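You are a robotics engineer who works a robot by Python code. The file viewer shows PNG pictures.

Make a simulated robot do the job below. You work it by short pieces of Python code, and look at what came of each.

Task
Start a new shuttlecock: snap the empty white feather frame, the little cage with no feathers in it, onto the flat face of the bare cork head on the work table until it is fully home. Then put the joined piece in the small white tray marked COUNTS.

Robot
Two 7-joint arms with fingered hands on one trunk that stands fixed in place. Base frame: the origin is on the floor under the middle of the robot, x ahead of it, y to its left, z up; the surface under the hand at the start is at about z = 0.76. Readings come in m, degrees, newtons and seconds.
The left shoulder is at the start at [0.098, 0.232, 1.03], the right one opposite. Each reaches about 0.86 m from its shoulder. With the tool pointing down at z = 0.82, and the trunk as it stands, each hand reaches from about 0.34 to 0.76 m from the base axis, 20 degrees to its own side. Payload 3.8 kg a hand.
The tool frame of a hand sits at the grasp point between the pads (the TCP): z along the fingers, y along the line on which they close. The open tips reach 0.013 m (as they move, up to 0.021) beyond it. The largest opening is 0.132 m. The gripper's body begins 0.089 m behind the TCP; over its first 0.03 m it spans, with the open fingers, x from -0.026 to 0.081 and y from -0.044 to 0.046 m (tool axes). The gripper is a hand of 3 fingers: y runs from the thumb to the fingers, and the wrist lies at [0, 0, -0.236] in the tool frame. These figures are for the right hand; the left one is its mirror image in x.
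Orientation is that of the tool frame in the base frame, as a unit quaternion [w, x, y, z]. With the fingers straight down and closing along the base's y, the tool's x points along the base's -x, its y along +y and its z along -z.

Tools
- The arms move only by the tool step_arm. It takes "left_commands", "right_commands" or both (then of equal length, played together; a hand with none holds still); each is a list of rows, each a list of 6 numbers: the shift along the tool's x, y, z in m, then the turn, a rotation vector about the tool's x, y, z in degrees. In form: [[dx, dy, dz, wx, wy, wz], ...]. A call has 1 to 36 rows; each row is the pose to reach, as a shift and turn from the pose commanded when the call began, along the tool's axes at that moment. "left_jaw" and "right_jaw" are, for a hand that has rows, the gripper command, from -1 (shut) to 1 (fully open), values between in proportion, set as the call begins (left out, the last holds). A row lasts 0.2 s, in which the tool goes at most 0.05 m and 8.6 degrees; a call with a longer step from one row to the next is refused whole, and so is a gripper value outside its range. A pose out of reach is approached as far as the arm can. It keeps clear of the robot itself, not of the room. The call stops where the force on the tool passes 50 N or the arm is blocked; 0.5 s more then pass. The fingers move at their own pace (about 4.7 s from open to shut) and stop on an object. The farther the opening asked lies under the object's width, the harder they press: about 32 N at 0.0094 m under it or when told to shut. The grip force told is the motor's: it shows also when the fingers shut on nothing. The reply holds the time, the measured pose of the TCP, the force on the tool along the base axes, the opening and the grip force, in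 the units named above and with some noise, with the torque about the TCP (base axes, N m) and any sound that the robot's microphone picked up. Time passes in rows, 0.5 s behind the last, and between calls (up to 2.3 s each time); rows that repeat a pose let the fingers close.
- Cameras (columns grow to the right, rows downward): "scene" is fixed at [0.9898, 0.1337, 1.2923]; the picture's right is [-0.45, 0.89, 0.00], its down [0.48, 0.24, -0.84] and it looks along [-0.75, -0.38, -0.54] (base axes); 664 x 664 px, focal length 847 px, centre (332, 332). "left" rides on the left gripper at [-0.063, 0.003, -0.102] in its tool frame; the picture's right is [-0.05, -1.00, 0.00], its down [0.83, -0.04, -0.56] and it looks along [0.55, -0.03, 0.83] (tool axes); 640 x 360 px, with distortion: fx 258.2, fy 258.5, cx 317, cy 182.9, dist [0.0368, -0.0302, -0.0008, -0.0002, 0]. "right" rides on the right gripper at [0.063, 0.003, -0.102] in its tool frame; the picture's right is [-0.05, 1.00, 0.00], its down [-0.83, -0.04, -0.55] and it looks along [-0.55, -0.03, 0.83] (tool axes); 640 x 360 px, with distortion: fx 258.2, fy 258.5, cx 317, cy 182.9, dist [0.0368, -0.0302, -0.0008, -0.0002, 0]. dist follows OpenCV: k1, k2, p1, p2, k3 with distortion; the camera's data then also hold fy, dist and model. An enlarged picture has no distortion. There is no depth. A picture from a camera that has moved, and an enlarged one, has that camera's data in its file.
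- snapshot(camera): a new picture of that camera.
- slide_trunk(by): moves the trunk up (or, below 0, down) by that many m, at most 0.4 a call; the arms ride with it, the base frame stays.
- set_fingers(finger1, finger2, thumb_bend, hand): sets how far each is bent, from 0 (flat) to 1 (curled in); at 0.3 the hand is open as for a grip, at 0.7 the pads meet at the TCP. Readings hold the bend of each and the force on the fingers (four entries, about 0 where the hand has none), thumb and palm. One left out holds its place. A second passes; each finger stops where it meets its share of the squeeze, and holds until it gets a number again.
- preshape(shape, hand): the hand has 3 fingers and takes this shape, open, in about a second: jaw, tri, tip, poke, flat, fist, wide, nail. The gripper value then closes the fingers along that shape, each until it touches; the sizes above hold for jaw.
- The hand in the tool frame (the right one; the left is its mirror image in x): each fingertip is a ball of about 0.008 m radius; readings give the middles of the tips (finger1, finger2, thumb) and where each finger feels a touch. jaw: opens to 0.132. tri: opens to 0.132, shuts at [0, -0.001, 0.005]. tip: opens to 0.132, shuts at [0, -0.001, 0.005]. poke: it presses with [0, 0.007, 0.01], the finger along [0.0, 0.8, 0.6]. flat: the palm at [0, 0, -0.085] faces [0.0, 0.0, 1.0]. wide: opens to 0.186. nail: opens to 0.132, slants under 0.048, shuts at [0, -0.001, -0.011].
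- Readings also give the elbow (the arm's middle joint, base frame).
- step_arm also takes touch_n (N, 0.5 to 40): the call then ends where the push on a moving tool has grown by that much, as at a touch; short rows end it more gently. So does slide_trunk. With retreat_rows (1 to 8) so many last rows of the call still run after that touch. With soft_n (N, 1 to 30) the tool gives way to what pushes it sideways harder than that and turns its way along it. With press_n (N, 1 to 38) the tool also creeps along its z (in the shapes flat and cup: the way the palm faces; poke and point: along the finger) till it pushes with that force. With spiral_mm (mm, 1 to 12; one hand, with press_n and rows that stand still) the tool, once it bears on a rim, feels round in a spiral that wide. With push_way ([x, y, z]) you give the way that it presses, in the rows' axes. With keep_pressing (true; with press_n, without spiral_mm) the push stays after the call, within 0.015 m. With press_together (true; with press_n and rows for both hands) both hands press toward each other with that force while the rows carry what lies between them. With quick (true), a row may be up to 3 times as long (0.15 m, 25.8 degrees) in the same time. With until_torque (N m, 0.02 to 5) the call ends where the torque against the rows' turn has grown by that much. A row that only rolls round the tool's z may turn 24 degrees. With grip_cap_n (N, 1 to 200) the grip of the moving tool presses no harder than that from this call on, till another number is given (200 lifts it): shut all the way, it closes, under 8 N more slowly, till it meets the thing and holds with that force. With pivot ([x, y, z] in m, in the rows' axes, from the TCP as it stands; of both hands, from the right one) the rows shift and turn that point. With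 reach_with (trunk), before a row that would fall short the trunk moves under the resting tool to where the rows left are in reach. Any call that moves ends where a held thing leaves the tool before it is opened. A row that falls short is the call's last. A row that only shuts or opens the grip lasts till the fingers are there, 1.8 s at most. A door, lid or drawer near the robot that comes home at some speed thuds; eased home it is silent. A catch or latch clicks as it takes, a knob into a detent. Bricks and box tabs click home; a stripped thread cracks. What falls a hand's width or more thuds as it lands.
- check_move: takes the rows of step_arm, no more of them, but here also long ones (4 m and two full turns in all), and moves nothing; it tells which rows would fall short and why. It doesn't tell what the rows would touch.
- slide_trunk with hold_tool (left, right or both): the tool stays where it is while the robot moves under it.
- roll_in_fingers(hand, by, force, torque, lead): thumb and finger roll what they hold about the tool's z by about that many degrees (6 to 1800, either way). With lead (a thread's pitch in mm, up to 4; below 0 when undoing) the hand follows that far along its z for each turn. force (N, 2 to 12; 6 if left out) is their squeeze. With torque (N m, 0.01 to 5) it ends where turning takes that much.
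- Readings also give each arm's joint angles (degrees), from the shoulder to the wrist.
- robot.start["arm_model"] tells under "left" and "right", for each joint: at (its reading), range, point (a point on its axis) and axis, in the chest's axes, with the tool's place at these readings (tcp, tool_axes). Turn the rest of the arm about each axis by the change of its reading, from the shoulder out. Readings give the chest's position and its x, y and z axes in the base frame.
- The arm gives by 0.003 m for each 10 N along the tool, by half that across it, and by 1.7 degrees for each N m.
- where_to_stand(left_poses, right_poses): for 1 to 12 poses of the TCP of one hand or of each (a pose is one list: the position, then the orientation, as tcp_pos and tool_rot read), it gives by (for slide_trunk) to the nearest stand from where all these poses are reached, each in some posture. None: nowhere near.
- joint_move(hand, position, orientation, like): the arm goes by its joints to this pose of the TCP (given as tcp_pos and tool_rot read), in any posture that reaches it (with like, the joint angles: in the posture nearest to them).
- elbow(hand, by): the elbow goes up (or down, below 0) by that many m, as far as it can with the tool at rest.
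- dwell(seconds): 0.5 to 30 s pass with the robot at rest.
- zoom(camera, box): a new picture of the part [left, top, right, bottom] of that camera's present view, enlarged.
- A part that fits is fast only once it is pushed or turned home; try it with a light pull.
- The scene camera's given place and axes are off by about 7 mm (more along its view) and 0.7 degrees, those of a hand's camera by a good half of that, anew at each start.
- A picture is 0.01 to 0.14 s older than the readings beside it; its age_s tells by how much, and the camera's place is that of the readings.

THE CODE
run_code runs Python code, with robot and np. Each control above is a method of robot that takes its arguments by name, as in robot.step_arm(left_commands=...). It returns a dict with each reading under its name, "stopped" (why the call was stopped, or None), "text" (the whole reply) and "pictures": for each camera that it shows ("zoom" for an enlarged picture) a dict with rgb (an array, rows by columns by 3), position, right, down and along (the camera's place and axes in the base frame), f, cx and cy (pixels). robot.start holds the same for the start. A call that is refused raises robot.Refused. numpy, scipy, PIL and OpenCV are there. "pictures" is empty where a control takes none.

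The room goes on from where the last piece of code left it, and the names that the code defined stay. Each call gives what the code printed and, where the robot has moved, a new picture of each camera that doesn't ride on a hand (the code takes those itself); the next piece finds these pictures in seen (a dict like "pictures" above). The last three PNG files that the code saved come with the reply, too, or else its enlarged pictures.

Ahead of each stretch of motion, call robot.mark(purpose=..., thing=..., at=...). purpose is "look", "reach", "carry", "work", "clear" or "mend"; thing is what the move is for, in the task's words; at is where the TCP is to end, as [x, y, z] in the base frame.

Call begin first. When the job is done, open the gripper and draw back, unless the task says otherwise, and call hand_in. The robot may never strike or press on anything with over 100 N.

Request:
begin()

```text
The code runs in /workdir/runs/start0.
time_s: 0.0
left_tcp_pos: [0.4359, 0.0498, 1.0918]
left_tool_rot: [0.0, 0.0, 1.0, 0.0]
left_force: [0.1, 0.3, 0.7]
left_wrist_torque: [-0.01, 0.01, 0.02]
left_opening: 0.1318
left_gripper_force: 0.0
left_shape: jaw
left_bend: [0.3, 0.3, 0.3]
left_finger forces: [0.1, 0.0, 0.0, 0.0, 0.1, 0.0]
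left_fingertips: [[-0.0121, 0.0741, 0.0054], [0.0124, 0.0739, 0.0055], [0.0009, -0.0751, 0.0039]]
left_joint angles: [146.5, 50.5, -63.1, 88.3, -60.3, 114.6, -9.3]
left_elbow: [0.3697, 0.3091, 1.1908]
right_tcp_pos: [0.5243, -0.35, 0.9633]
right_tool_rot: [0.001, 0.0, 1.0, 0.0]
right_force: [-0.2, 0.0, -0.1]
right_wrist_torque: [-0.03, 0.01, 0.04]
right_opening: 0.1319
right_gripper_force: 0.1
right_shape: jaw
right_bend: [0.3, 0.3, 0.3]
right_finger forces: [0.0, 0.0, 0.0, 0.0, 0.1, 0.1]
right_fingertips: [[0.0118, 0.0745, 0.0049], [-0.0121, 0.0737, 0.0045], [-0.0008, -0.0751, 0.0045]]
right_joint angles: [107.0, 83.0, -44.3, 91.1, -81.8, 115.2, 127.1]
right_elbow: [0.2932, -0.4882, 1.0675]
trunk travel left (down, up): [-0.315, 0.167]
chest position: [0.0528, 0.0006, 1.0151]
chest axes: [[0.8518, -0.0002, -0.5239], [0.0002, 1.0, 0.0], [0.5239, -0.0001, 0.8518]]
at 0 s; pictures: scene
```

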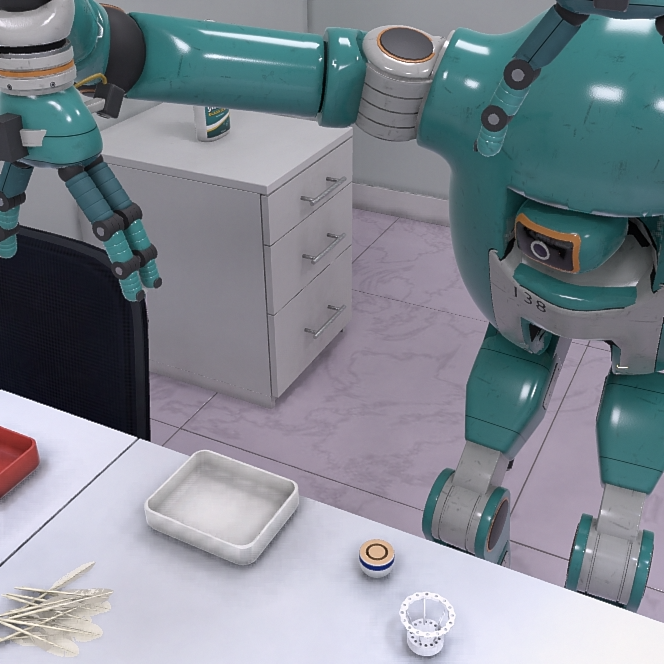

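```python
from PIL import Image
import json
print(robot.start.keys())
p=robot.start['pictures']['scene']
print({k:v for k,v in p.items() if k!='rgb'})
def sv(pic,name): Image.fromarray(pic['rgb']).save(name)
r=robot.zoom(camera='scene',box=[340,520,480,660]); sv(r['pictures']['zoom'],'z1.png'); print(r['text']); print({k:v for k,v in r['pictures']['zoom'].items() if k!='rgb'})
r=robot.snapshot(camera='left'); L0=r['pictures']['left']; sv(L0,'l.png'); print({k:v for k,v in L0.items() if k!='rgb'})
r=robot.snapshot(camera='right'); R0=r['pictures']['right']; sv(R0,'r.png'); print({k:v for k,v in R0.items() if k!='rgb'})
print(robot.start['arm_model'])
```

```text
dict_keys(['stopped', 'text', 'time_s', 'left_tcp_pos', 'left_tool_rot', 'left_force', 'left_wrist_torque', 'left_opening', 'left_gripper_force', 'left_shape', 'left_bend', 'left_finger forces', 'left_fingertips', 'left_joint angles', 'left_elbow', 'right_tcp_pos', 'right_tool_rot', 'right_force', 'right_wrist_torque', 'right_opening', 'right_gripper_force', 'right_shape', 'right_bend', 'right_finger forces', 'right_fingertips', 'right_joint angles', 'right_elbow', 'trunk travel left (down, up)', 'chest position', 'chest axes', 'pictures', 'arm_model'])
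{'position': array([0.9898, 0.1337, 1.2923]), 'right': array([-0.45 ,  0.893,  0.   ]), 'down': array([ 0.4785,  0.2411, -0.8443]), 'along': array([-0.754 , -0.3799, -0.5358]), 'f': 846.8, 'cx': 332.0, 'cy': 332.0, 'age_s': 0.119}
4.74 times; it has an f, cx and cy of its own
{'position': array([0.9898, 0.1337, 1.2923]), 'right': array([-0.45 ,  0.893,  0.   ]), 'down': array([ 0.4785,  0.2411, -0.8443]), 'along': array([-0.754 , -0.3799, -0.5358]), 'f': 4016.3, 'cx': -37.9, 'cy': -891.7, 'age_s': 0.119}
{'position': array([0.4982, 0.0531, 1.1936]), 'right': array([ 5.220e-02, -9.986e-01,  1.000e-04]), 'down': array([-0.8304, -0.0433,  0.5554]), 'along': array([-0.5547, -0.0291, -0.8315]), 'f': 258.2, 'cx': 317.0, 'cy': 182.9, 'fy': 258.5, 'dist': array([ 0.0368, -0.0302, -0.0008, -0.0002,  0.    ]), 'model': 'radial', 'age_s': 0.031}
{'position': array([ 0.4613, -0.3478,  1.0663]), 'right': array([ 5.300e-02,  9.986e-01, -2.000e-04]), 'down': array([ 0.8299, -0.0439,  0.5563]), 'along': array([ 0.5554, -0.0297, -0.831 ]), 'f': 258.2, 'cx': 317.0, 'cy': 182.9, 'fy': 258.5, 'dist': array([ 0.0368, -0.0302, -0.0008, -0.0002,  0.    ]), 'model': 'radial', 'age_s': 0.018}
{'left': {'at': [146.46, 50.47, -63.13, 88.34, -60.25, 114.58, -9.29], 'range': [[-66.0, 170.0], [-23.0, 147.0], [-147.0, 147.0], [2.0, 144.0], [-164.0, 164.0], [-115.0, 115.0], [-172.0, 172.0]], 'point': [[0.02, 0.1739, 0.0], [0.0313, 0.2319, 0.0357], [0.076, 0.2626, 0.1158], [0.1771, 0.3077, 0.3147], [0.182, 0.2324, 0.3799], [0.1632, 0.0508, 0.4673], [0.192, 0.0508, 0.4205]], 'axis': [[0.0, -0.9553, -0.2955], [-0.8335, -0.1633, 0.5279], [-0.4619, -0.3183, -0.8278], [0.8805, -0.2764, -0.3851], [0.0928, 0.8972, -0.4318], [0.8405, 0.1619, 0.5171], [-0.5241, 0.0004, 0.8517]], 'slides': [False, False, False, False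, False, False, False], 'tcp': [0.2871, 0.0507, 0.266], 'tool_axes': [[-0.8517, -0.0005, -0.5241], [-0.0002, 1.0, -0.0006], [0.5241, -0.0004, -0.8517]]}, 'right': {'at': [107.05, 82.98, -44.26, 91.08, -81.8, 115.16, 127.13], 'range': [[-66.0, 170.0], [-23.0, 147.0], [-147.0, 147.0], [2.0, 144.0], [-164.0, 164.0], [-115.0, 115.0], [-172.0, 172.0]], 'point': [[0.02, -0.1739, 0.0], [0.0395, -0.2351, 0.0252], [0.0774, -0.316, 0.0624], [0.1777, -0.4889, 0.1712], [0.2268, -0.4613, 0.2535], [0.3059, -0.3507, 0.4034], [0.3348, -0.3507, 0.3566]], 'axis': [[0.0, -0.9553, 0.2955], [0.2931, -0.2825, -0.9134], [0.3921, -0.8358, 0.3844], [-0.8291, -0.14, 0.5413], [0.3912, 0.5465, 0.7405], [-0.5137, 0.7973, -0.3171], [0.5248, -0.0004, -0.8512]], 'slides': [False, False, False, False, False, False, False], 'tcp': [0.43, -0.3507, 0.2022], 'tool_axes': [[-0.8512, 0.0, -0.5248], [0.0002, 1.0, -0.0003], [0.5248, -0.0004, -0.8512]]}}
at 0 s; pictures: z1.png, l.png, r.png
```

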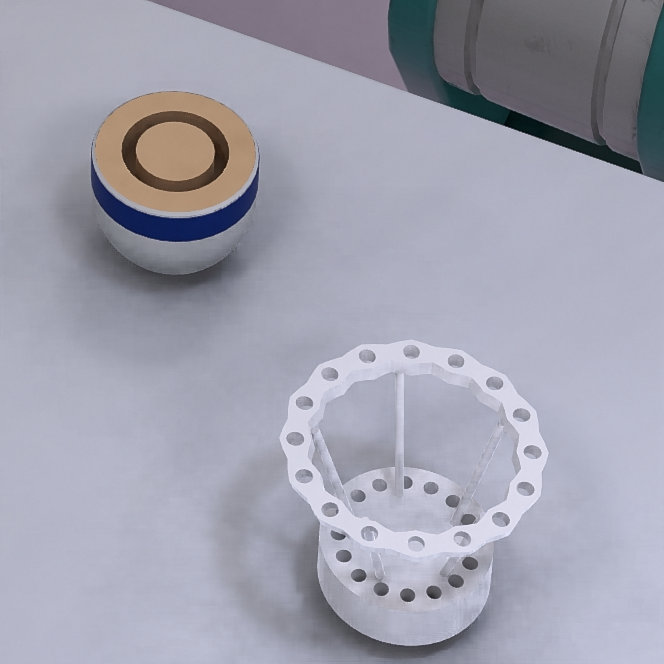

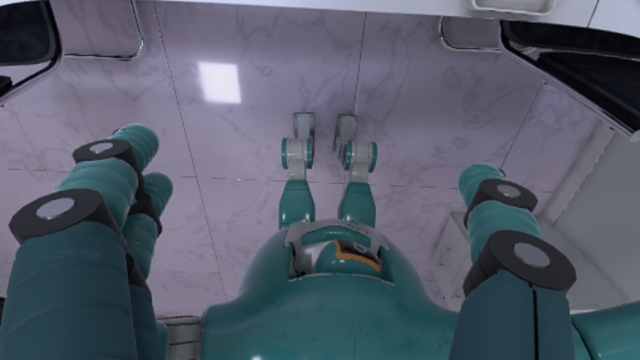

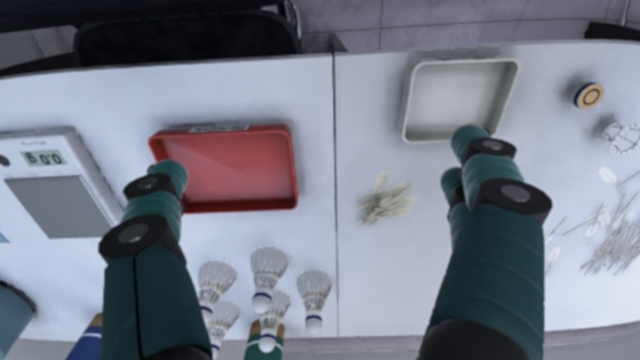

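```python
def zoom(cam,box,name):
    r=robot.zoom(camera=cam,box=box); p=r['pictures']['zoom']; sv(p,name); return p
Zc=zoom('scene',[347,528,407,588],'z1.png')
Zf=zoom('scene',[388,582,468,662],'z2.png')
Zl=zoom('left',[440,0,580,60],'z3.png')
for p in (Zc,Zf,Zl): print({k:v for k,v in p.items() if k!='rgb'},p['rgb'].shape)
```

```text
{'position': array([0.9898, 0.1337, 1.2923]), 'right': array([-0.45 ,  0.893,  0.   ]), 'down': array([ 0.4785,  0.2411, -0.8443]), 'along': array([-0.754 , -0.3799, -0.5358]), 'f': 9371.4, 'cx': -166.0, 'cy': -2169.1, 'age_s': 0.119} (664, 664, 3)
{'position': array([0.9898, 0.1337, 1.2923]), 'right': array([-0.45 ,  0.893,  0.   ]), 'down': array([ 0.4785,  0.2411, -0.8443]), 'along': array([-0.754 , -0.3799, -0.5358]), 'f': 7028.6, 'cx': -464.8, 'cy': -2075.0, 'age_s': 0.119} (664, 664, 3)
{'position': array([0.4982, 0.0531, 1.1936]), 'right': array([ 5.220e-02, -9.986e-01,  1.000e-04]), 'down': array([-0.8304, -0.0433,  0.5554]), 'along': array([-0.5547, -0.0291, -0.8315]), 'f': 1131.3, 'cx': -533.0, 'cy': 851.3, 'age_s': 0.031} (358, 640, 3)
at 0 s; pictures: z1.png, z2.png, z3.png
```

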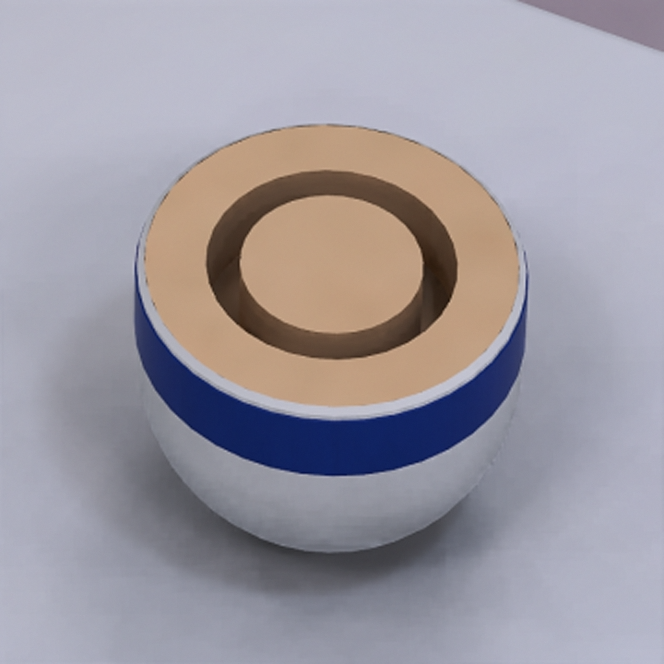

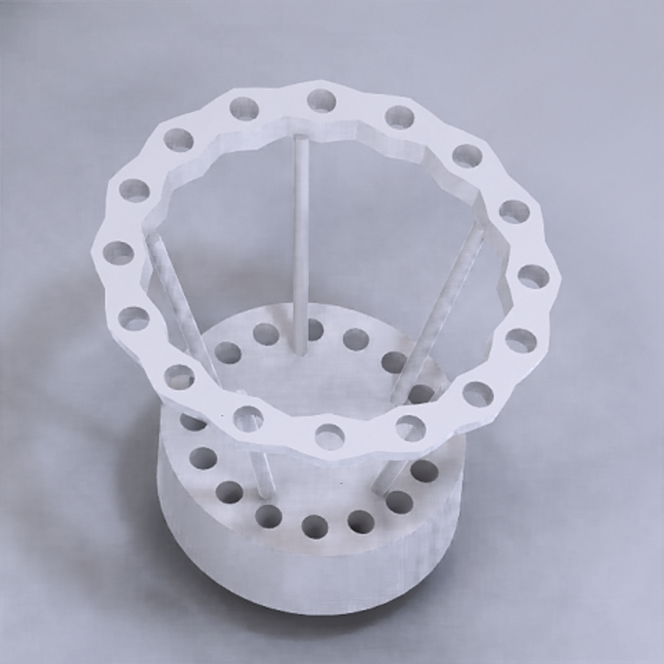

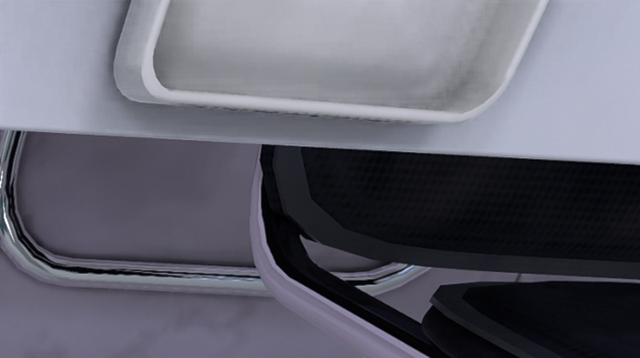

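```python
Zr=zoom('right',[540,70,640,170],'z1.png')
Zt=zoom('right',[380,30,540,160],'z2.png')
Zs=zoom('scene',[130,420,320,610],'z3.png')
for p in (Zr,Zt,Zs): print({k:v for k,v in p.items() if k!='rgb'},p['rgb'].shape)
```

```text
{'position': array([ 0.4613, -0.3478,  1.0663]), 'right': array([ 5.300e-02,  9.986e-01, -2.000e-04]), 'down': array([ 0.8299, -0.0439,  0.5563]), 'along': array([ 0.5554, -0.0297, -0.831 ]), 'f': 887.1, 'cx': -636.7, 'cy': 401.3, 'age_s': 0.018} (358, 640, 3)
{'position': array([ 0.4613, -0.3478,  1.0663]), 'right': array([ 5.300e-02,  9.986e-01, -2.000e-04]), 'down': array([ 0.8299, -0.0439,  0.5563]), 'along': array([ 0.5554, -0.0297, -0.831 ]), 'f': 715.8, 'cx': -74.1, 'cy': 420.5, 'age_s': 0.018} (358, 640, 3)
{'position': array([0.9898, 0.1337, 1.2923]), 'right': array([-0.45 ,  0.893,  0.   ]), 'down': array([ 0.4785,  0.2411, -0.8443]), 'along': array([-0.754 , -0.3799, -0.5358]), 'f': 2959.4, 'cx': 705.9, 'cy': -307.5, 'age_s': 0.119} (664, 664, 3)
at 0 s; pictures: z1.png, z2.png, z3.png
```

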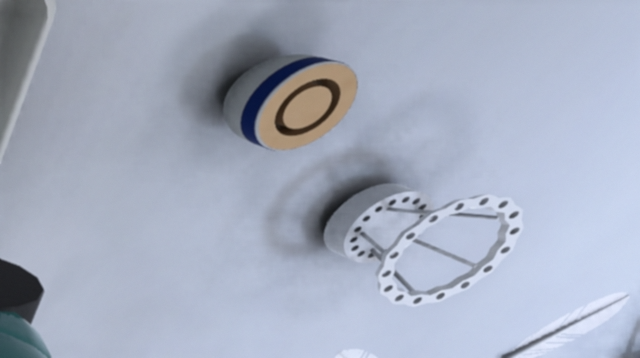

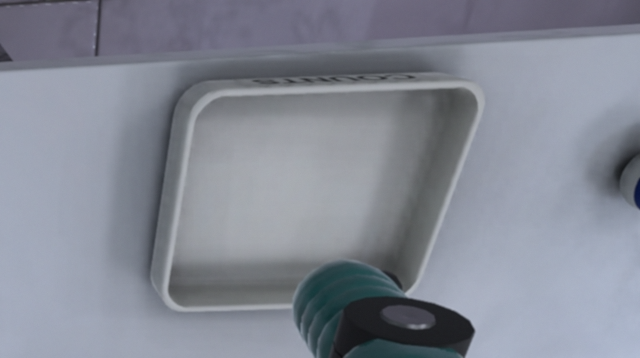

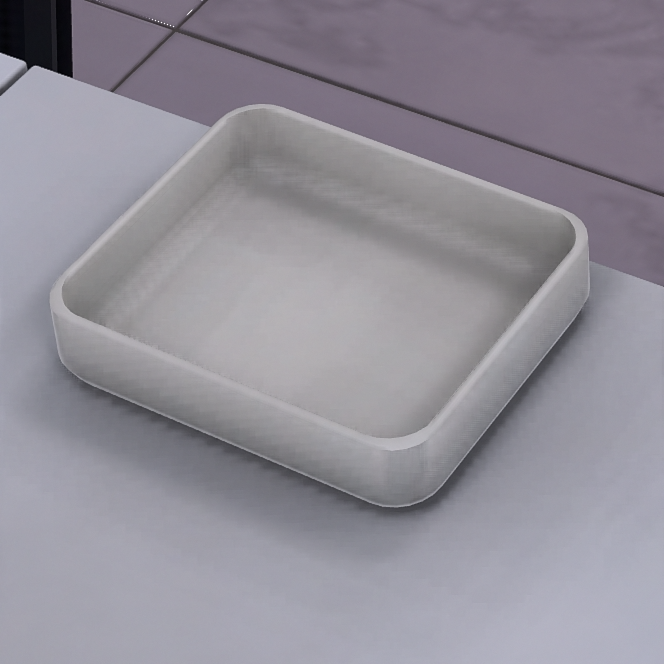

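```python
import cv2
from scipy.spatial.transform import Rotation as Rot
from scipy.optimize import least_squares
np.set_printoptions(precision=4,suppress=True,linewidth=150)
def ray(p,u,v):
    if 'dist' in p and p['dist'] is not None:
        K=np.array([[p['f'],0,p['cx']],[0,p.get('fy',p['f']),p['cy']],[0,0,1.]])
        x,y=cv2.undistortPoints(np.array([[[u,v]]],float),K,np.array(p['dist'])).ravel()
    else:
        x=(u-p['cx'])/p['f'];y=(v-p['cy'])/p['f']
    d=p['along']+x*p['right']+y*p['down']
    return np.array(p['position']),d/np.linalg.norm(d)
def onz(p,u,v,z):
    o,d=ray(p,u,v); return o+d*(z-o[2])/d[2]
def proj(p,X):
    X=np.atleast_2d(X)-p['position']
    c=np.stack([X@p['right'],X@p['down'],X@p['along']],1)
    if 'dist' in p and p['dist'] is not None:
        K=np.array([[p['f'],0,p['cx']],[0,p.get('fy',p['f']),p['cy']],[0,0,1.]])
        return cv2.projectPoints(c,np.zeros(3),np.zeros(3),K,np.array(p['dist']))[0].reshape(-1,2)
    return np.stack([p['cx']+p['f']*c[:,0]/c[:,2],p['cy']+p['f']*c[:,1]/c[:,2]],1)
def tri(*rs):
    A=np.zeros((3,3));b=np.zeros(3)
    for o,d in rs:
        M=np.eye(3)-np.outer(d,d);A+=M;b+=M@o
    X=np.linalg.solve(A,b)
    return X,[float(np.linalg.norm(np.cross(X-o,d))) for o,d in rs]
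ck=tri(ray(Zc,331.5,264),ray(Zr,307,106));print('cork top',ck)
ft=tri(ray(Zf,326,267),ray(Zr,451,250));print('ring top',ft)
fb=tri(ray(Zf,313,428),ray(Zr,389,228));print('base top',fb)
for name,X,Z,w in (('cork',ck[0],Zc,393),('face',ck[0],Zc,375),('groove out',ck[0],Zc,252),('groove in',ck[0],Zc,184),('ring',ft[0],Zf,465),('base',fb[0],Zf,306)):
    dd=(X-Z['position'])@Z['along']; print(name,w*dd/Z['f'])
print('tray corners')
print(tri(ray(Zs,243,108),ray(Zt,193,92)))
print(tri(ray(Zs,583,222),ray(Zt,480,87)))
print(tri(ray(Zs,52,305),ray(Zt,166,305)))
```

```text
cork top (array([ 0.5526, -0.0507,  0.7821]), [0.004345177011063602, 0.004345177011063585])
ring top (array([0.6002, 0.0103, 0.7938]), [0.003954571229414497, 0.003954571229414473])
base top (array([0.6009, 0.0103, 0.7731]), [0.004277675292587546, 0.004277675292587503])
cork 0.0282234561342227
face 0.026930778754029293
groove out 0.018097483322707688
groove in 0.013214035441977039
ring 0.04020278469175397
base 0.02691715361140109
tray corners
(array([ 0.51  , -0.2492,  0.7798]), [0.0038123558507498936, 0.003812355850749808])
(array([ 0.5128, -0.1455,  0.7832]), [0.004587397501551967, 0.004587397501552025])
(array([ 0.5938, -0.2482,  0.7824]), [0.004391405231849771, 0.004391405231849676])
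at 0 s; pictures: none, as the robot has not moved
```

```python
Zh=zoom('scene',[0,130,180,310],'z1.png')
Zh2=zoom('scene',[450,0,620,170],'z2.png')
Zh3=zoom('right',[0,0,640,360],'z3.png')
for p in (Zh,Zh2,Zh3): print({k:v for k,v in p.items() if k!='rgb'},p['rgb'].shape)
def RQ(q): return Rot.from_quat([q[1],q[2],q[3],q[0]])
def tips(r,h): return np.array(r[h+'_tcp_pos'])+RQ(r[h+'_tool_rot']).apply(np.array(r[h+'_fingertips']))
S=robot.start
print(proj(Zh,tips(S,'right')),proj(Zh2,tips(S,'left')),proj(Zh3,tips(S,'right')))
```

```text
{'position': array([0.9898, 0.1337, 1.2923]), 'right': array([-0.45 ,  0.893,  0.   ]), 'down': array([ 0.4785,  0.2411, -0.8443]), 'along': array([-0.754 , -0.3799, -0.5358]), 'f': 3123.8, 'cx': 1224.7, 'cy': 745.2, 'age_s': 0.119} (664, 664, 3)
{'position': array([0.9898, 0.1337, 1.2923]), 'right': array([-0.45 ,  0.893,  0.   ]), 'down': array([ 0.4785,  0.2411, -0.8443]), 'along': array([-0.754 , -0.3799, -0.5358]), 'f': 3307.6, 'cx': -460.9, 'cy': 1296.8, 'age_s': 0.119} (664, 664, 3)
{'position': array([ 0.4613, -0.3478,  1.0663]), 'right': array([ 0.053 ,  0.9986, -0.0002]), 'down': array([ 0.8299, -0.0439,  0.5563]), 'along': array([ 0.5554, -0.0297, -0.831 ]), 'f': 230.9, 'cx': 312.6, 'cy': 181.8, 'age_s': 0.018} (358, 640, 3)
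[[546.9111 542.2266]
 [475.9399 587.022 ]
 [  3.1754 427.0335]] [[1026.9247  741.2347]
 [1042.0739  688.901 ]
 [ 144.531   558.9011]] [[461.7852 140.5633]
 [447.6642 180.7348]
 [178.5147 175.5257]]
at 0 s; pictures: z1.png, z2.png, z3.png
```

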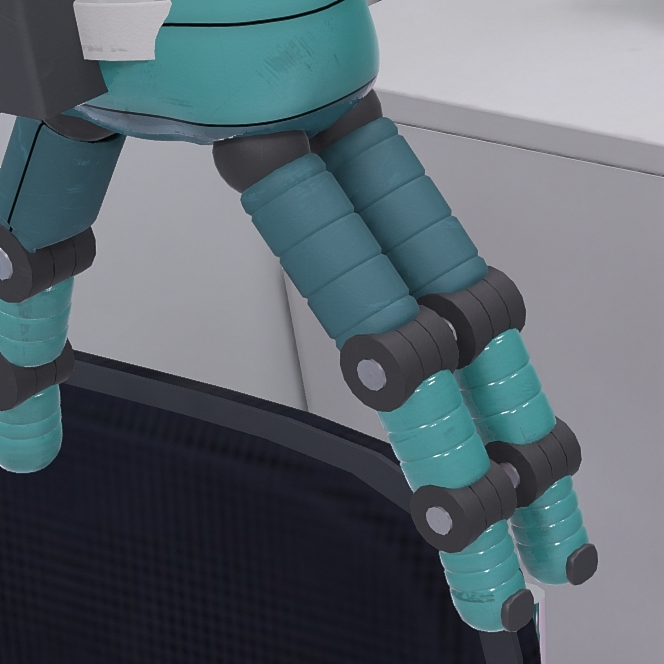

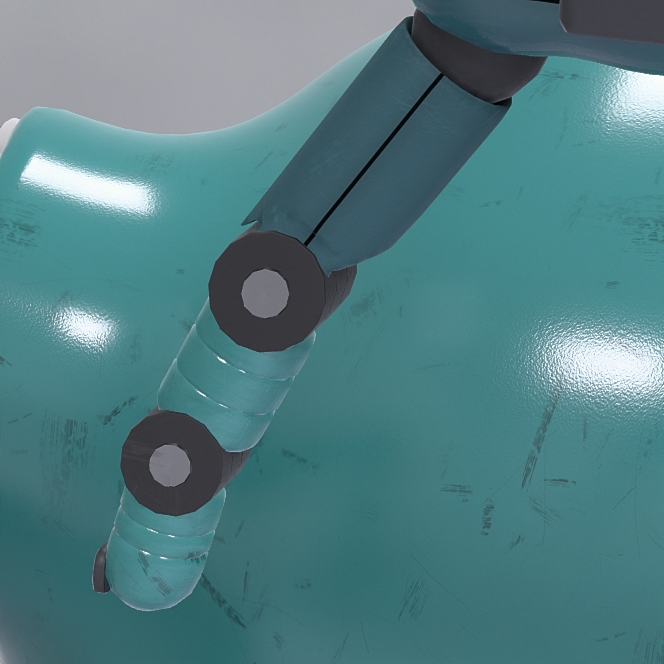

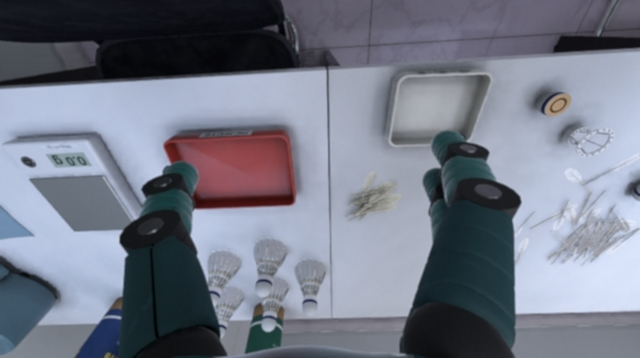

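```python
def adj(p,e):
    # e: 3 shift (camera axes), 3 rot (camera axes, rad)
    M=np.stack([p['right'],p['down'],p['along']],1).astype(float)
    U,_,Vt=np.linalg.svd(M);M=U@Vt
    M2=M@Rot.from_rotvec(e[3:]).as_matrix()
    q={k:v for k,v in p.items()}
    q['position']=np.array(p['position'])+M@e[:3];q['right'],q['down'],q['along']=M2.T
    return q
nomR=np.array([[0.012,0.074,0.005],[-0.012,0.074,0.005],[-0.0005,-0.075,0.004]])
TR=np.array(S['right_tcp_pos'])+RQ(S['right_tool_rot']).apply(nomR)
TL=np.array(S['left_tcp_pos'])+RQ(S['left_tool_rot']).apply(nomR*[-1,1,1])
def res(x):
    es,er=x[:6],x[6:12];P=x[12:].reshape(-1,3)
    o=[es[:3]/[.004,.004,.007],es[3:]/np.radians(.5),er[:3]/[.0025,.0025,.004],er[3:]/np.radians(.3)]
    def ob(p,e,X,uv,s): o.append((proj(adj(p,e),X)[0]-uv)/s)
    ob(Zh,es,TR[0],(556,549),4);ob(Zh,es,TR[1],(489,595),4);ob(Zh,es,TR[2],(24,436),4);ob(Zh2,es,TL[2],(156,561),4)
    ob(Zc,es,P[0],(331.5,264),2);ob(Zr,er,P[0],(307,106),1)
    ob(Zf,es,P[1],(326,265),2);ob(Zr,er,P[1],(451,250),1)
    ob(Zf,es,P[2],(313,428),2);ob(Zr,er,P[2],(389,228),2)
    ob(Zh3,er,TR[0],(449,147),3);ob(Zh3,er,TR[2],(181,178),3)
    return np.concatenate(o)
x0=np.r_[np.zeros(12),ck[0],ft[0],fb[0]]
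s=least_squares(res,x0,x_scale=0.001);print(s.x[:6],s.x[6:12],s.x[12:].reshape(-1,3),s.fun,sep='\n')
es=s.x[:6];er=s.x[6:12]
def Ryaw(a): return Rot.from_euler('z',a,degrees=True)*RQ([0,0,1,0])
cmd={'p':np.array(S['right_tcp_pos']),'R':RQ(S['right_tool_rot'])}
def row(p,R): return list(map(float,np.r_[cmd['R'].inv().apply(np.array(p)-cmd['p']),(cmd['R'].inv()*R).as_rotvec(degrees=True)]))
for yaw in (0,22):
    R=Ryaw(yaw)
    r=robot.check_move(right_commands=[row([0.6,0.01,0.86],R),row([0.6,0.01,0.805],R),row([0.553,-0.05,0.85],R),row([0.553,-0.05,0.82],R),row([0.553,-0.197,0.87],R),row([0.553,-0.197,0.825],R)])
    print(yaw,r['text'])
Za=zoom('right',[420,110,520,210],'z1.png');Zb=zoom('right',[110,130,210,230],'z2.png')
print(proj(Za,TR),proj(Zb,TR),Za['f'],Zb['f'])
```

```text
[ 0.0023 -0.0003  0.0003  0.0009 -0.0076  0.0035]
[ 0.0018 -0.0014 -0.0056  0.0028  0.      0.0008]
[[ 0.5507 -0.0515  0.7846]
 [ 0.5982  0.0095  0.7963]
 [ 0.5988  0.0096  0.7755]]
[ 0.5705 -0.0848  0.0497  0.0999 -0.8741  0.4061  0.7346 -0.5673 -1.3921  0.5337  0.0093  0.1576  0.8252 -0.0888  0.5816  0.3199 -0.9532 -0.4996
 -0.2285  0.1452 -0.2076  0.1274  0.3015 -0.2143  0.3407 -0.2175 -0.4303  0.3025 -0.1155  0.0705  0.3057 -0.2175  0.4665 -0.5598 -0.164   0.3489]
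0 every row is in reach
right fingertips at the last pose, as now bent (base frame): [[0.541, -0.124, 0.819], [0.565, -0.124, 0.819], [0.553, -0.273, 0.82]]
22 every row is in reach
right fingertips at the last pose, as now bent (base frame): [[0.515, -0.134, 0.819], [0.537, -0.125, 0.819], [0.582, -0.267, 0.82]]
[[ 370.8781   92.6496]
 [ 318.4952  253.9107]
 [-771.588   235.6044]] [[1480.2781   21.0496]
 [1427.8952  182.3107]
 [ 337.812   164.0044]] 933.0 933.0
at 0 s; pictures: scene, z1.png, z2.png
```

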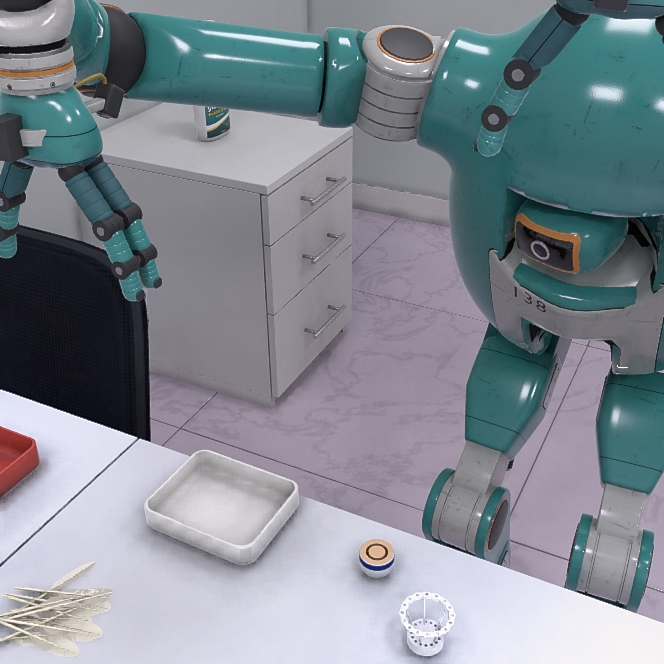

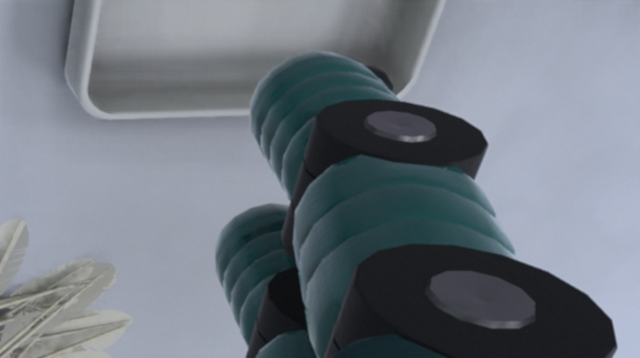

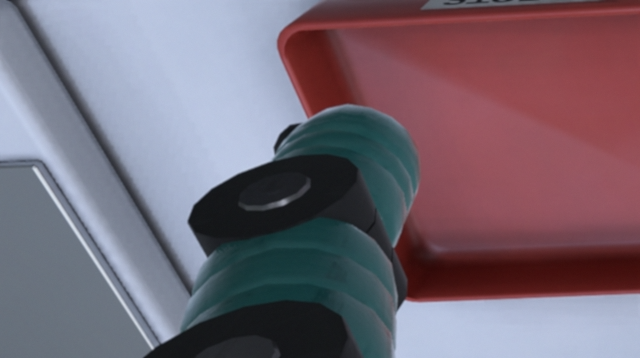

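```python
from scipy.spatial.transform import Slerp
def show(r):
    print('t',r['time_s'],'stopped',r['stopped'])
    for k in ('tcp_pos','tool_rot','force','wrist_torque','opening','gripper_force','finger forces','fingertips','joint angles'): print(' ',k,r['right_'+k])
def path(pts,R1=None,n=10,ease=True):
    pts=[cmd['p']]+[np.array(p,float) for p in pts]
    R1=cmd['R'] if R1 is None else R1
    # bezier through control points, arc-length spaced, eased
    tt=np.linspace(0,1,400);from math import comb
    k=len(pts)-1
    B=sum(comb(k,i)*((1-tt)**(k-i)*tt**i)[:,None]*pts[i] for i in range(k+1))
    sl=np.r_[0,np.cumsum(np.linalg.norm(np.diff(B,axis=0),axis=1))];sl=sl/sl[-1] if sl[-1]>0 else tt
    u=np.arange(1,n+1)/n;sx=u*u*(3-2*u) if ease else u
    sr=Slerp([0,1],Rot.concatenate([cmd['R'],R1]))
    return [(np.array([np.interp(a,sl,B[:,j]) for j in range(3)]),sr(min(a,1.0))) for a in sx]
def run(poses,**kw):
    r=robot.step_arm(right_commands=[row(p,R) for p,R in poses],**kw)
    cmd['p'],cmd['R']=poses[-1]
    return r
RG=Ryaw(22)
robot.mark(purpose='reach',thing='empty white feather frame',at=[0.598,0.0095,0.807])
r1=run(path([[0.598,0.0095,0.91],[0.598,0.0095,0.84]],RG,n=15),right_jaw=0.0)
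print(r1['text']);print(r1['pictures'].keys())
R1=robot.snapshot(camera='right')['pictures']['right'];sv(R1,'r.png')
```

```text
time_s: 3.5
left_tcp_pos: [0.4358, 0.0498, 1.0919]
left_tool_rot: [0.0, 0.0, 1.0, 0.0]
left_force: [0.0, 0.6, -0.8]
left_wrist_torque: [0.0, -0.02, -0.04]
left_opening: 0.1318
left_gripper_force: 0.1
left_shape: jaw
left_bend: [0.3, 0.3, 0.3]
left_finger forces: [0.1, 0.0, 0.0, 0.1, 0.1, 0.1]
left_fingertips: [[-0.0121, 0.0741, 0.0054], [0.0124, 0.0739, 0.0055], [0.0009, -0.0751, 0.0039]]
left_joint angles: [146.5, 50.4, -63.1, 88.3, -60.2, 114.6, -9.3]
left_elbow: [0.3694, 0.3087, 1.1914]
right_tcp_pos: [0.5982, 0.0071, 0.8393]
right_tool_rot: [-0.001, -0.192, 0.981, -0.002]
right_force: [1.5, 1.1, 0.0]
right_wrist_torque: [-0.02, 0.01, 0.0]
right_opening: 0.0657
right_gripper_force: 0.0
right_shape: jaw
right_bend: [0.5, 0.5, 0.5]
right_finger forces: [0.0, 0.0, 0.0, 0.0, 0.0, 0.0]
right_fingertips: [[0.0127, 0.0406, 0.0042], [-0.0121, 0.0413, 0.0054], [0.0002, -0.042, 0.004]]
right_joint angles: [124.1, 32.0, -73.7, 64.0, -86.8, 94.6, 127.4]
right_elbow: [0.4254, -0.2299, 1.0488]
right joints allow a turn about the tool's z of: [40.0, -300.0]
trunk travel left (down, up): [-0.315, 0.167]
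chest position: [0.0529, 0.0006, 1.0147]
chest axes: [[0.8516, 0.0, -0.5243], [0.0, 1.0, 0.0], [0.5243, 0.0, 0.8516]]
dict_keys([])
at 4 s; pictures: scene, r.png
```

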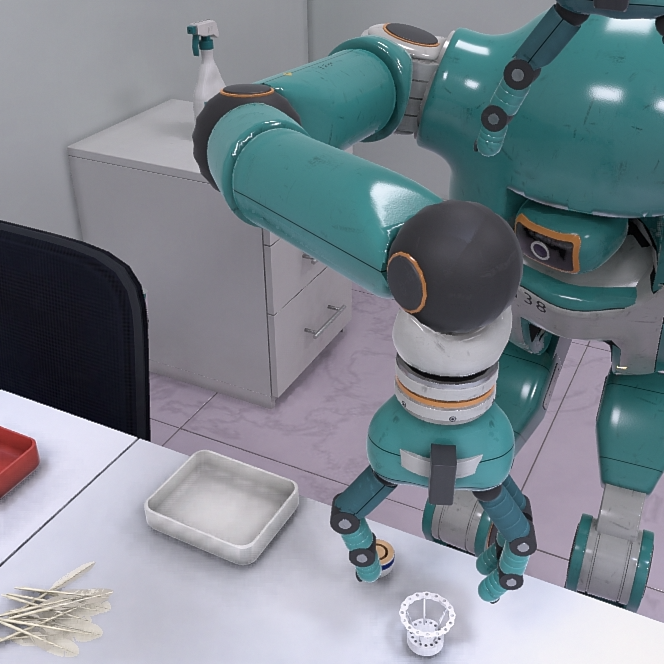

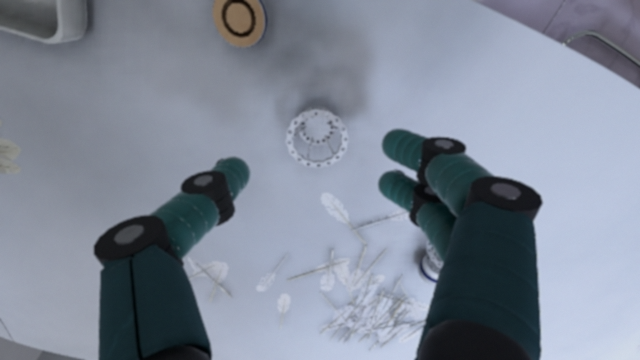

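```python
rr=robot.zoom(camera='right',box=[275,95,360,180]);print(rr.keys());print(rr['text'])
Hf=rr['pictures']['zoom'];sv(Hf,'z1.png')
Hc=zoom('right',[200,0,290,55],'z2.png')
Sh=zoom('scene',[325,460,545,664],'z3.png')
for p in (R1,Hf,Hc,Sh): print({k:v for k,v in p.items() if k!='rgb'},p['rgb'].shape)
```

```text
dict_keys(['stopped', 'text', '4.24 times; it has an f, cx and cy of its own', 'pictures'])
4.24 times; it has an f, cx and cy of its own
{'position': array([ 0.5385, -0.0131,  0.941 ]), 'right': array([-0.3282,  0.9446, -0.0027]), 'down': array([0.7862, 0.2748, 0.5534]), 'along': array([ 0.5236,  0.1795, -0.8329]), 'f': 258.2, 'cx': 317.0, 'cy': 182.9, 'fy': 258.5, 'dist': array([ 0.0368, -0.0302, -0.0008, -0.0002,  0.    ]), 'model': 'radial', 'age_s': 0.038} (360, 640, 3)
{'position': array([ 0.5385, -0.0131,  0.941 ]), 'right': array([-0.3282,  0.9446, -0.0027]), 'down': array([0.7862, 0.2748, 0.5534]), 'along': array([ 0.5236,  0.1795, -0.8329]), 'f': 1095.0, 'cx': 317.7, 'cy': 370.5, 'age_s': 0.038} (358, 640, 3)
{'position': array([ 0.5385, -0.0131,  0.941 ]), 'right': array([-0.3282,  0.9446, -0.0027]), 'down': array([0.7862, 0.2748, 0.5534]), 'along': array([ 0.5236,  0.1795, -0.8329]), 'f': 1708.5, 'cx': 790.7, 'cy': 1193.7, 'age_s': 0.038} (358, 640, 3)
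{'position': array([0.9898, 0.1337, 1.2923]), 'right': array([-0.45 ,  0.893,  0.   ]), 'down': array([ 0.4785,  0.2411, -0.8443]), 'along': array([-0.754 , -0.3799, -0.5358]), 'f': 2555.8, 'cx': 21.1, 'cy': -338.0, 'age_s': 0.071} (664, 664, 3)
at 4 s; pictures: z1.png, z2.png, z3.png
```

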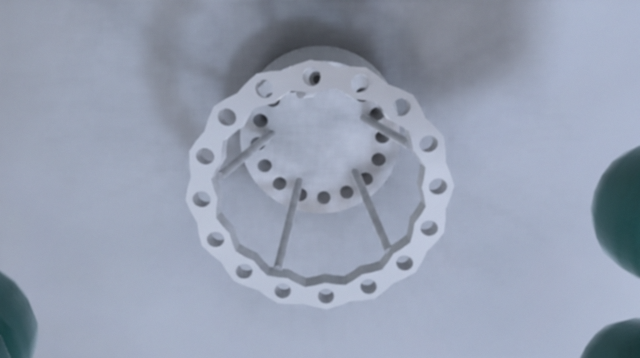

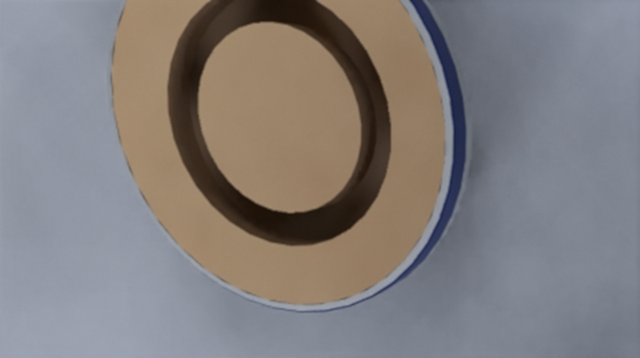

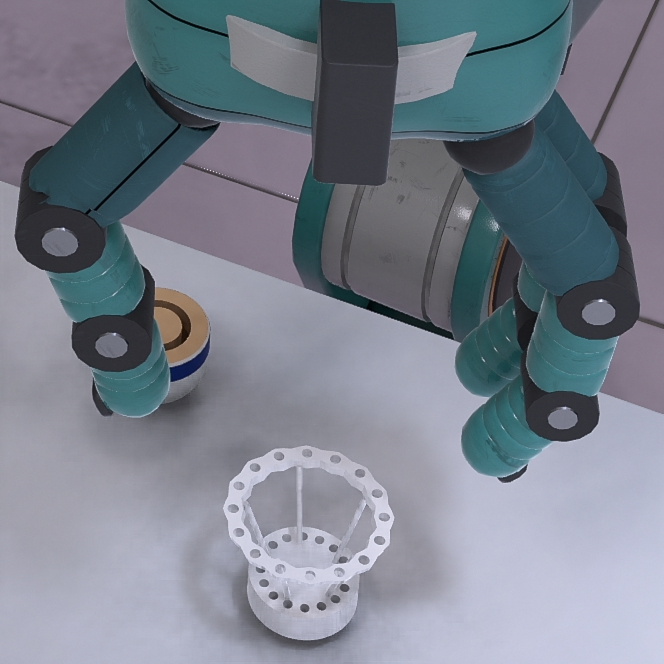

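```python
from scipy import ndimage as ndi
def edge_pts(img,c,ax,n=72,band=6,ch=None,pol=0,angs=None):
    # refine an approximate closed curve (list of pts) to nearest strongest gradient along normal
    pass
def refine(g,pts,band=6,pol=0):
    pts=np.asarray(pts,float);t=np.roll(pts,-1,0)-np.roll(pts,1,0);nrm=np.stack([t[:,1],-t[:,0]],1);nrm/=np.linalg.norm(nrm,axis=1)[:,None]
    if np.mean(np.sum(nrm*(pts-pts.mean(0)),1))<0:nrm=-nrm
    ss=np.arange(-band,band+.01,.25);out=[];st=[]
    for p,nv in zip(pts,nrm):
        q=p+ss[:,None]*nv
        if q.min()<1 or q[:,0].max()>g.shape[1]-2 or q[:,1].max()>g.shape[0]-2: out.append([np.nan]*2);st.append(0);continue
        v=ndi.map_coordinates(g,[q[:,1]-.5,q[:,0]-.5],order=1);d=ndi.gaussian_filter1d(v,4,order=1,mode='nearest')*4
        d=np.abs(d) if pol==0 else d*pol
        i=np.argmax(d);out.append(q[i]);st.append(d[i])
    return np.array(out),np.array(st)
def ell(c,a,b,n=48): 
    t=np.linspace(0,2*np.pi,n,endpoint=False);return np.stack([c[0]+a*np.cos(t),c[1]+b*np.sin(t)],1)
def gray(p): return p['rgb'].astype(float).mean(2)
holesS=np.array([(321,100),(399,117),(467,156),(514,211),(533,276),(521,340),(478,394),(410,428),(329,436),(248,418),(179,377),(133,318),(118,252),(134,190),(178,139),(244,108)],float)+.5
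holesH=np.array([(312,77.5),(360,84),(401,107),(429,143),(438,186),(429,228),(405,263),(368,287),(326,296),(282,290),(244,271),(215,239),(201,199),(205,156),(227,117),(264,89)],float)
def circ(C,r,n=96,nrm=(0,0),ph=0):
    t=ph+np.linspace(0,2*np.pi,n,endpoint=False)
    return C+Rot.from_rotvec([nrm[0],nrm[1],0]).apply(np.stack([r*np.cos(t),r*np.sin(t),0*t],1))
for p,e,h in ((Zf,es,holesS),(Hf,er,holesH)):
    X=np.array([onz(adj(p,e),u,v,0.7963) for u,v in h]);c=X.mean(0)
    print(c,np.linalg.norm(X-c,axis=1)*1000,np.degrees(np.arctan2(X[:,1]-c[1],X[:,0]-c[0])).round(1))
def corkedges(p):
    im=p['rgb'].astype(float);g=im[...,0]
    tan=((im[...,0]-im[...,2])>25)
    thr=0.78*np.percentile(g[tan],70)
    m=ndi.binary_opening(tan&(g>thr),iterations=1)
    cs,_=cv2.findContours(m.astype(np.uint8),cv2.RETR_LIST,cv2.CHAIN_APPROX_NONE)
    return [c.reshape(-1,2)+.5 for c in cs if len(c)>60]
def draw(p,sets,name):
    im=cv2.resize(p['rgb'],None,fx=1.5,fy=1.5,interpolation=cv2.INTER_CUBIC)
    cols=[(255,0,0),(0,255,0),(255,255,0),(0,255,255),(255,0,255),(0,0,255)]
    for i,sx in enumerate(sets):
        for u,v in sx:
            if np.isfinite(u) and abs(u)<5000 and abs(v)<5000: cv2.circle(im,(int(round((u*1.5-.5)*16)),int(round((v*1.5-.5)*16))),16,cols[i%6],-1,cv2.LINE_AA,4)
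    Image.fromarray(im).save(name)
def corkobs(p,e,uv,z=0.7846,band=8):
    q=adj(p,e);C=onz(q,*uv,z);im=p['rgb'].astype(float)
    out=[]
    for rad,g,pol in ((0.0066,im[...,0],-1),(0.009,im[...,0],1),(0.01345,im[...,0]-im[...,2],-1)):
        pts,st=refine(g,proj(q,circ(C,rad,48)),band,pol);out.append(pts[st>4])
    return out
oZc=corkobs(Zc,es,(331.5,264));oHc=corkobs(Hc,er,(281,120),band=9);oZr=corkobs(Zr,er,(307,106),band=3)
draw(Zc,oZc,'z1.png');draw(Hc,oHc,'z2.png');draw(Zr,oZr,'z3.png')
```

```text
[0.5983 0.0094 0.7963] [17.8444 17.7852 17.8013 17.8554 17.8381 17.8668 17.8781 17.8446 17.7809 17.7861 17.8617 17.8761 17.8436 17.8359 17.8842 17.8373] [-157.3 -179.8  157.5  135.2  112.7   90.3   67.7   45.1   22.6    0.2  -22.2  -44.9  -67.5  -89.7 -112.3 -134.8]
[0.5971 0.009  0.7963] [17.2701 17.2804 17.3681 17.4952 17.4217 17.4063 17.5029 17.4993 17.4133 17.3023 17.3634 17.4048 17.4359 17.4019 17.3958 17.392 ] [-157.6 -180.   157.8  135.3  112.7   90.1   67.7   44.8   22.7   -0.3  -22.4  -45.2  -67.6  -90.1 -112.5 -134.7]
at 4 s; pictures: z1.png, z2.png, z3.png
```

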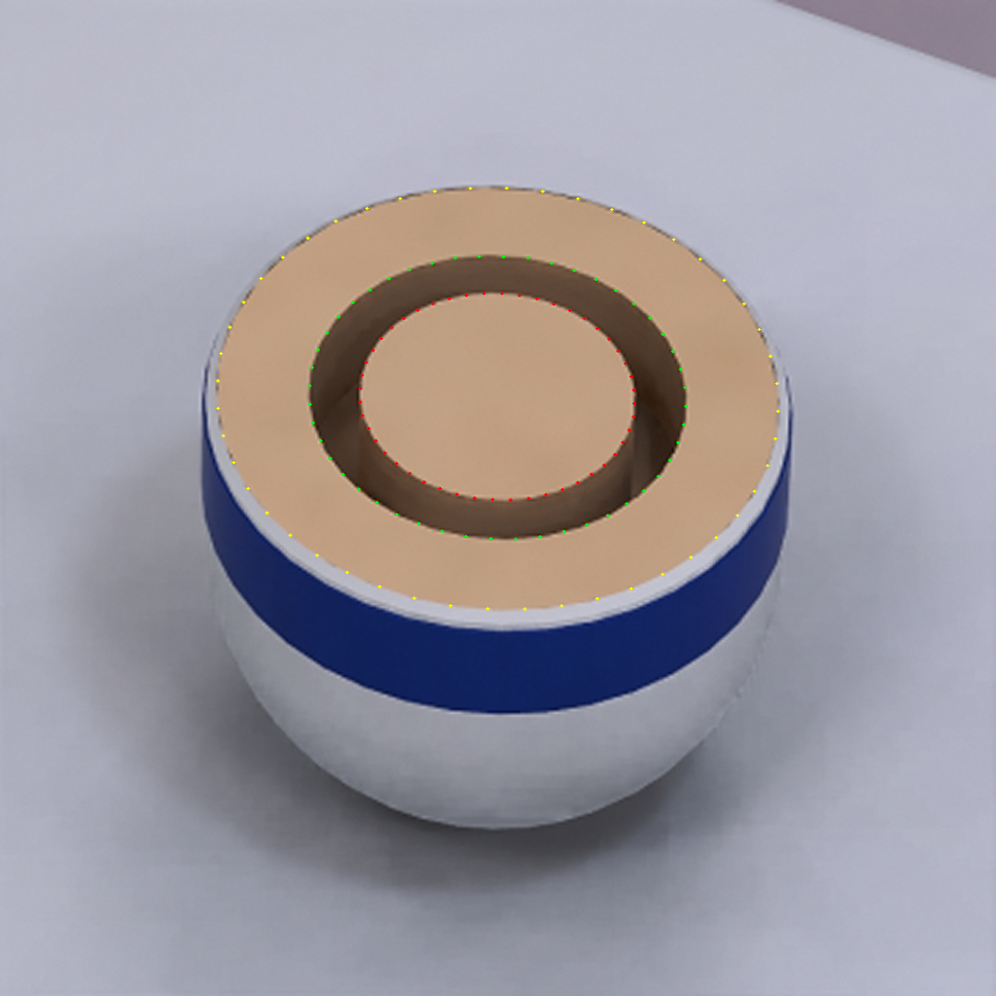

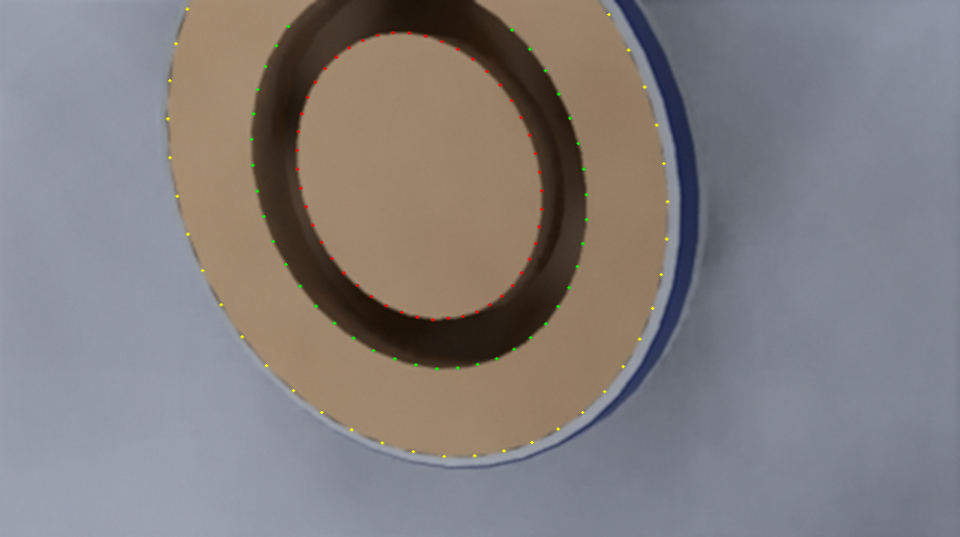

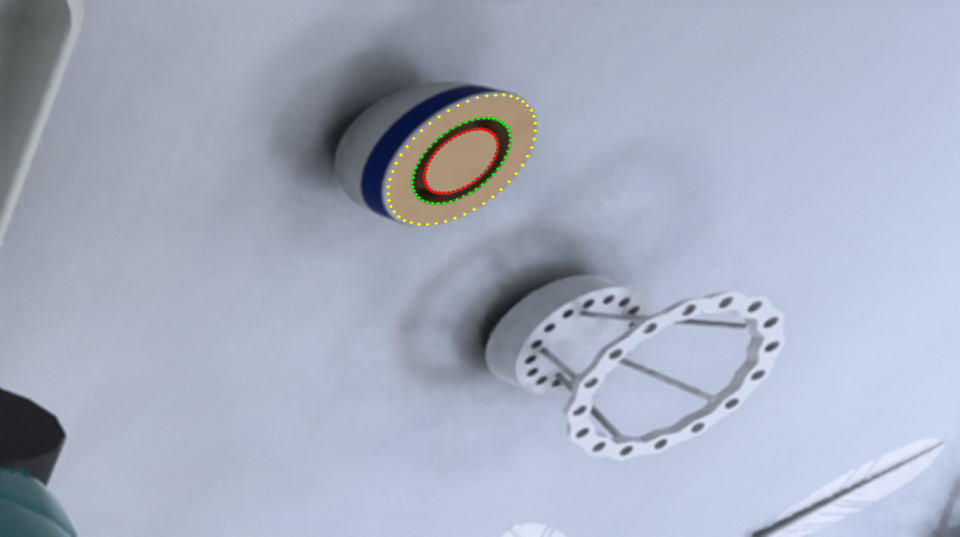

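```python
holesR=np.array([(726,302),(755,307),(771,322),(771,346),(758,375),(731,404),(698,428),(661,444),(626,451),(598,447),(581,433),(580,410),(591,383),(615,355),(650,328),(690,310)],float)/1.5+.3
bS=np.array([(266,334),(356,339),(228,352),(202,458),(229,492),(268,516),(314,526),(360,521),(399,502),(424,470)],float)+.5
bH=np.array([(260,120),(264.5,166),(280,183.5),(323.5,197),(347,192),(378.5,160)],float)
bR=np.array([(624,302),(608,300),(588,304),(568,314),(550,328),(537,344),(531,359),(532,373),(541,381)],float)/1.5+.3
T1=tips(r1,'right')+[0,0.0005,0]
print(proj(adj(Sh,es),T1))
def holeres(q,C,r,ph,obs,nrm=(0,0)):
    P=proj(q,circ(C,r,16,nrm,ph));D=obs[:,None]-P[None];i=np.argmin((D**2).sum(2),1)
    return (obs-P[i]).ravel()
def circres(q,C,r,obs,nrm=(0,0)):
    nv=Rot.from_rotvec([nrm[0],nrm[1],0]).apply([0,0,1.])
    d=q['along']+((obs[:,:1]-q['cx'])*q['right']+(obs[:,1:]-q['cy'])*q['down'])/q['f']
    t=((C-q['position'])@nv)/(d@nv);X=q['position']+d*t[:,None]
    return (np.linalg.norm(X-C,axis=1)-r)*q['f']/t
def res2(x,parts=False):
    es,er,n0,n1=x[:6],x[6:12],x[12:18],x[18:24];Ck,Cf=x[24:27],x[27:30];rs=x[30:33];rh,ph,rb,hb=x[33:37]
    o=[es[:3]/[.004,.004,.007],es[3:]/np.radians(.5),er[:3]/[.0025,.0025,.004],er[3:]/np.radians(.3)]
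    for n in (n0,n1): o+= [n[:3]/.0004,n[3:]/np.radians(.08)]
    def ob(p,e,X,uv,s): o.append((proj(adj(p,e),X)[0]-uv)/s)
    ob(Zh,es,TR[0],(556,549),4);ob(Zh,es,TR[1],(489,595),4);ob(Zh,es,TR[2],(24,436),4);ob(Zh2,es,TL[2],(156,561),5)
    ob(Sh,es,T1[0],(487,364),3);ob(Sh,es,T1[1],(494,443),3);ob(Sh,es,T1[2],(135,382),3)
    for p,e,ob_,sg in ((Zc,es,oZc,3),(Hc,er+n1,oHc,3),(Zr,er+n0,oZr,2)):
        q=adj(p,e)
        for r_,pts in zip(rs,ob_): o.append(circres(q,Ck,r_,pts)/sg)
    for p,e,h,b,sg in ((Zf,es,holesS,bS,1.5),(Hf,er+n1,holesH,bH,1),(Zr,er+n0,holesR,bR,1)):
        q=adj(p,e);o.append(holeres(q,Cf,rh,ph,h)/sg);o.append(holeres(q,Cf-[0,0,hb],rb,ph,b)/sg)
    return o if parts else np.concatenate(o)
x0=np.r_[es,er,np.zeros(12),s.x[12:18],0.0066,0.009,0.01345,0.0178,0,0.0107,0.0208]
s2=least_squares(res2,x0,x_scale=0.001);x=s2.x
print(x[:6],x[6:12],x[12:24],x[24:27],x[27:30],x[30:]*1000,sep='\n')
print([round(float(np.sqrt(np.mean(a**2))),2) for a in res2(x,True)])
cov=np.linalg.inv(s2.jac.T@s2.jac);print(np.sqrt(np.diag(cov))[24:30])
es,er=x[:6],x[6:12];Ck,Cf=x[24:27],x[27:30];rs=x[30:33];rh,ph,rb,hb=x[33:37]
q=adj(Zf,es)
draw(Zf,[proj(q,circ(Cf-[0,0,hb],0.0133)),proj(q,circ(Cf-[0,0,hb+0.008],0.0133)),proj(q,circ(Cf,0.0203))],'z1.png')
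q=adj(Zc,es)
def sph(C,r,q):
    d=C-q['position'];d/=np.linalg.norm(d);a=np.cross(d,[0,0,1]);a/=np.linalg.norm(a);b=np.cross(d,a);t=np.linspace(0,6.283,96)
    return proj(q,C+r*(np.cos(t)[:,None]*a+np.sin(t)[:,None]*b))
draw(Zc,[proj(q,circ(Ck-[0,0,0.001],0.014)),proj(q,circ(Ck-[0,0,0.007],0.014)),sph(Ck-[0,0,0.010],0.0135,q)],'z2.png')
q=adj(Sh,es);draw(Sh,[sph(t,0.008,q) for t in T1],'z3.png')
```

```text
[[484.7364 365.6064]
 [494.8527 454.1361]
 [127.3988 384.1638]]
[ 0.0001  0.0012 -0.0012  0.0024 -0.0046  0.0058]
[ 0.0023  0.0003 -0.0079  0.0049 -0.0065 -0.0016]
[-0.0001 -0.0002  0.0002  0.0006 -0.0001 -0.0015  0.0001  0.0002 -0.0002 -0.0003 -0.0004  0.0014]
[ 0.5511 -0.0518  0.7836]
[0.599  0.0091 0.7951]
[ 6.5935  9.0131 13.445  17.8974 -0.9063 10.4564 21.4002]
[0.19, 0.52, 1.26, 0.91, 0.35, 0.68, 0.46, 0.62, 0.79, 0.73, 0.6, 0.39, 0.89, 1.48, 1.15, 0.09, 0.12, 0.12, 0.07, 0.07, 0.08, 0.17, 0.2, 0.12, 0.2, 0.25, 0.42, 0.37, 0.36, 0.36]
[0.0009 0.0005 0.001  0.0009 0.0005 0.001 ]
at 4 s; pictures: z1.png, z2.png, z3.png
```

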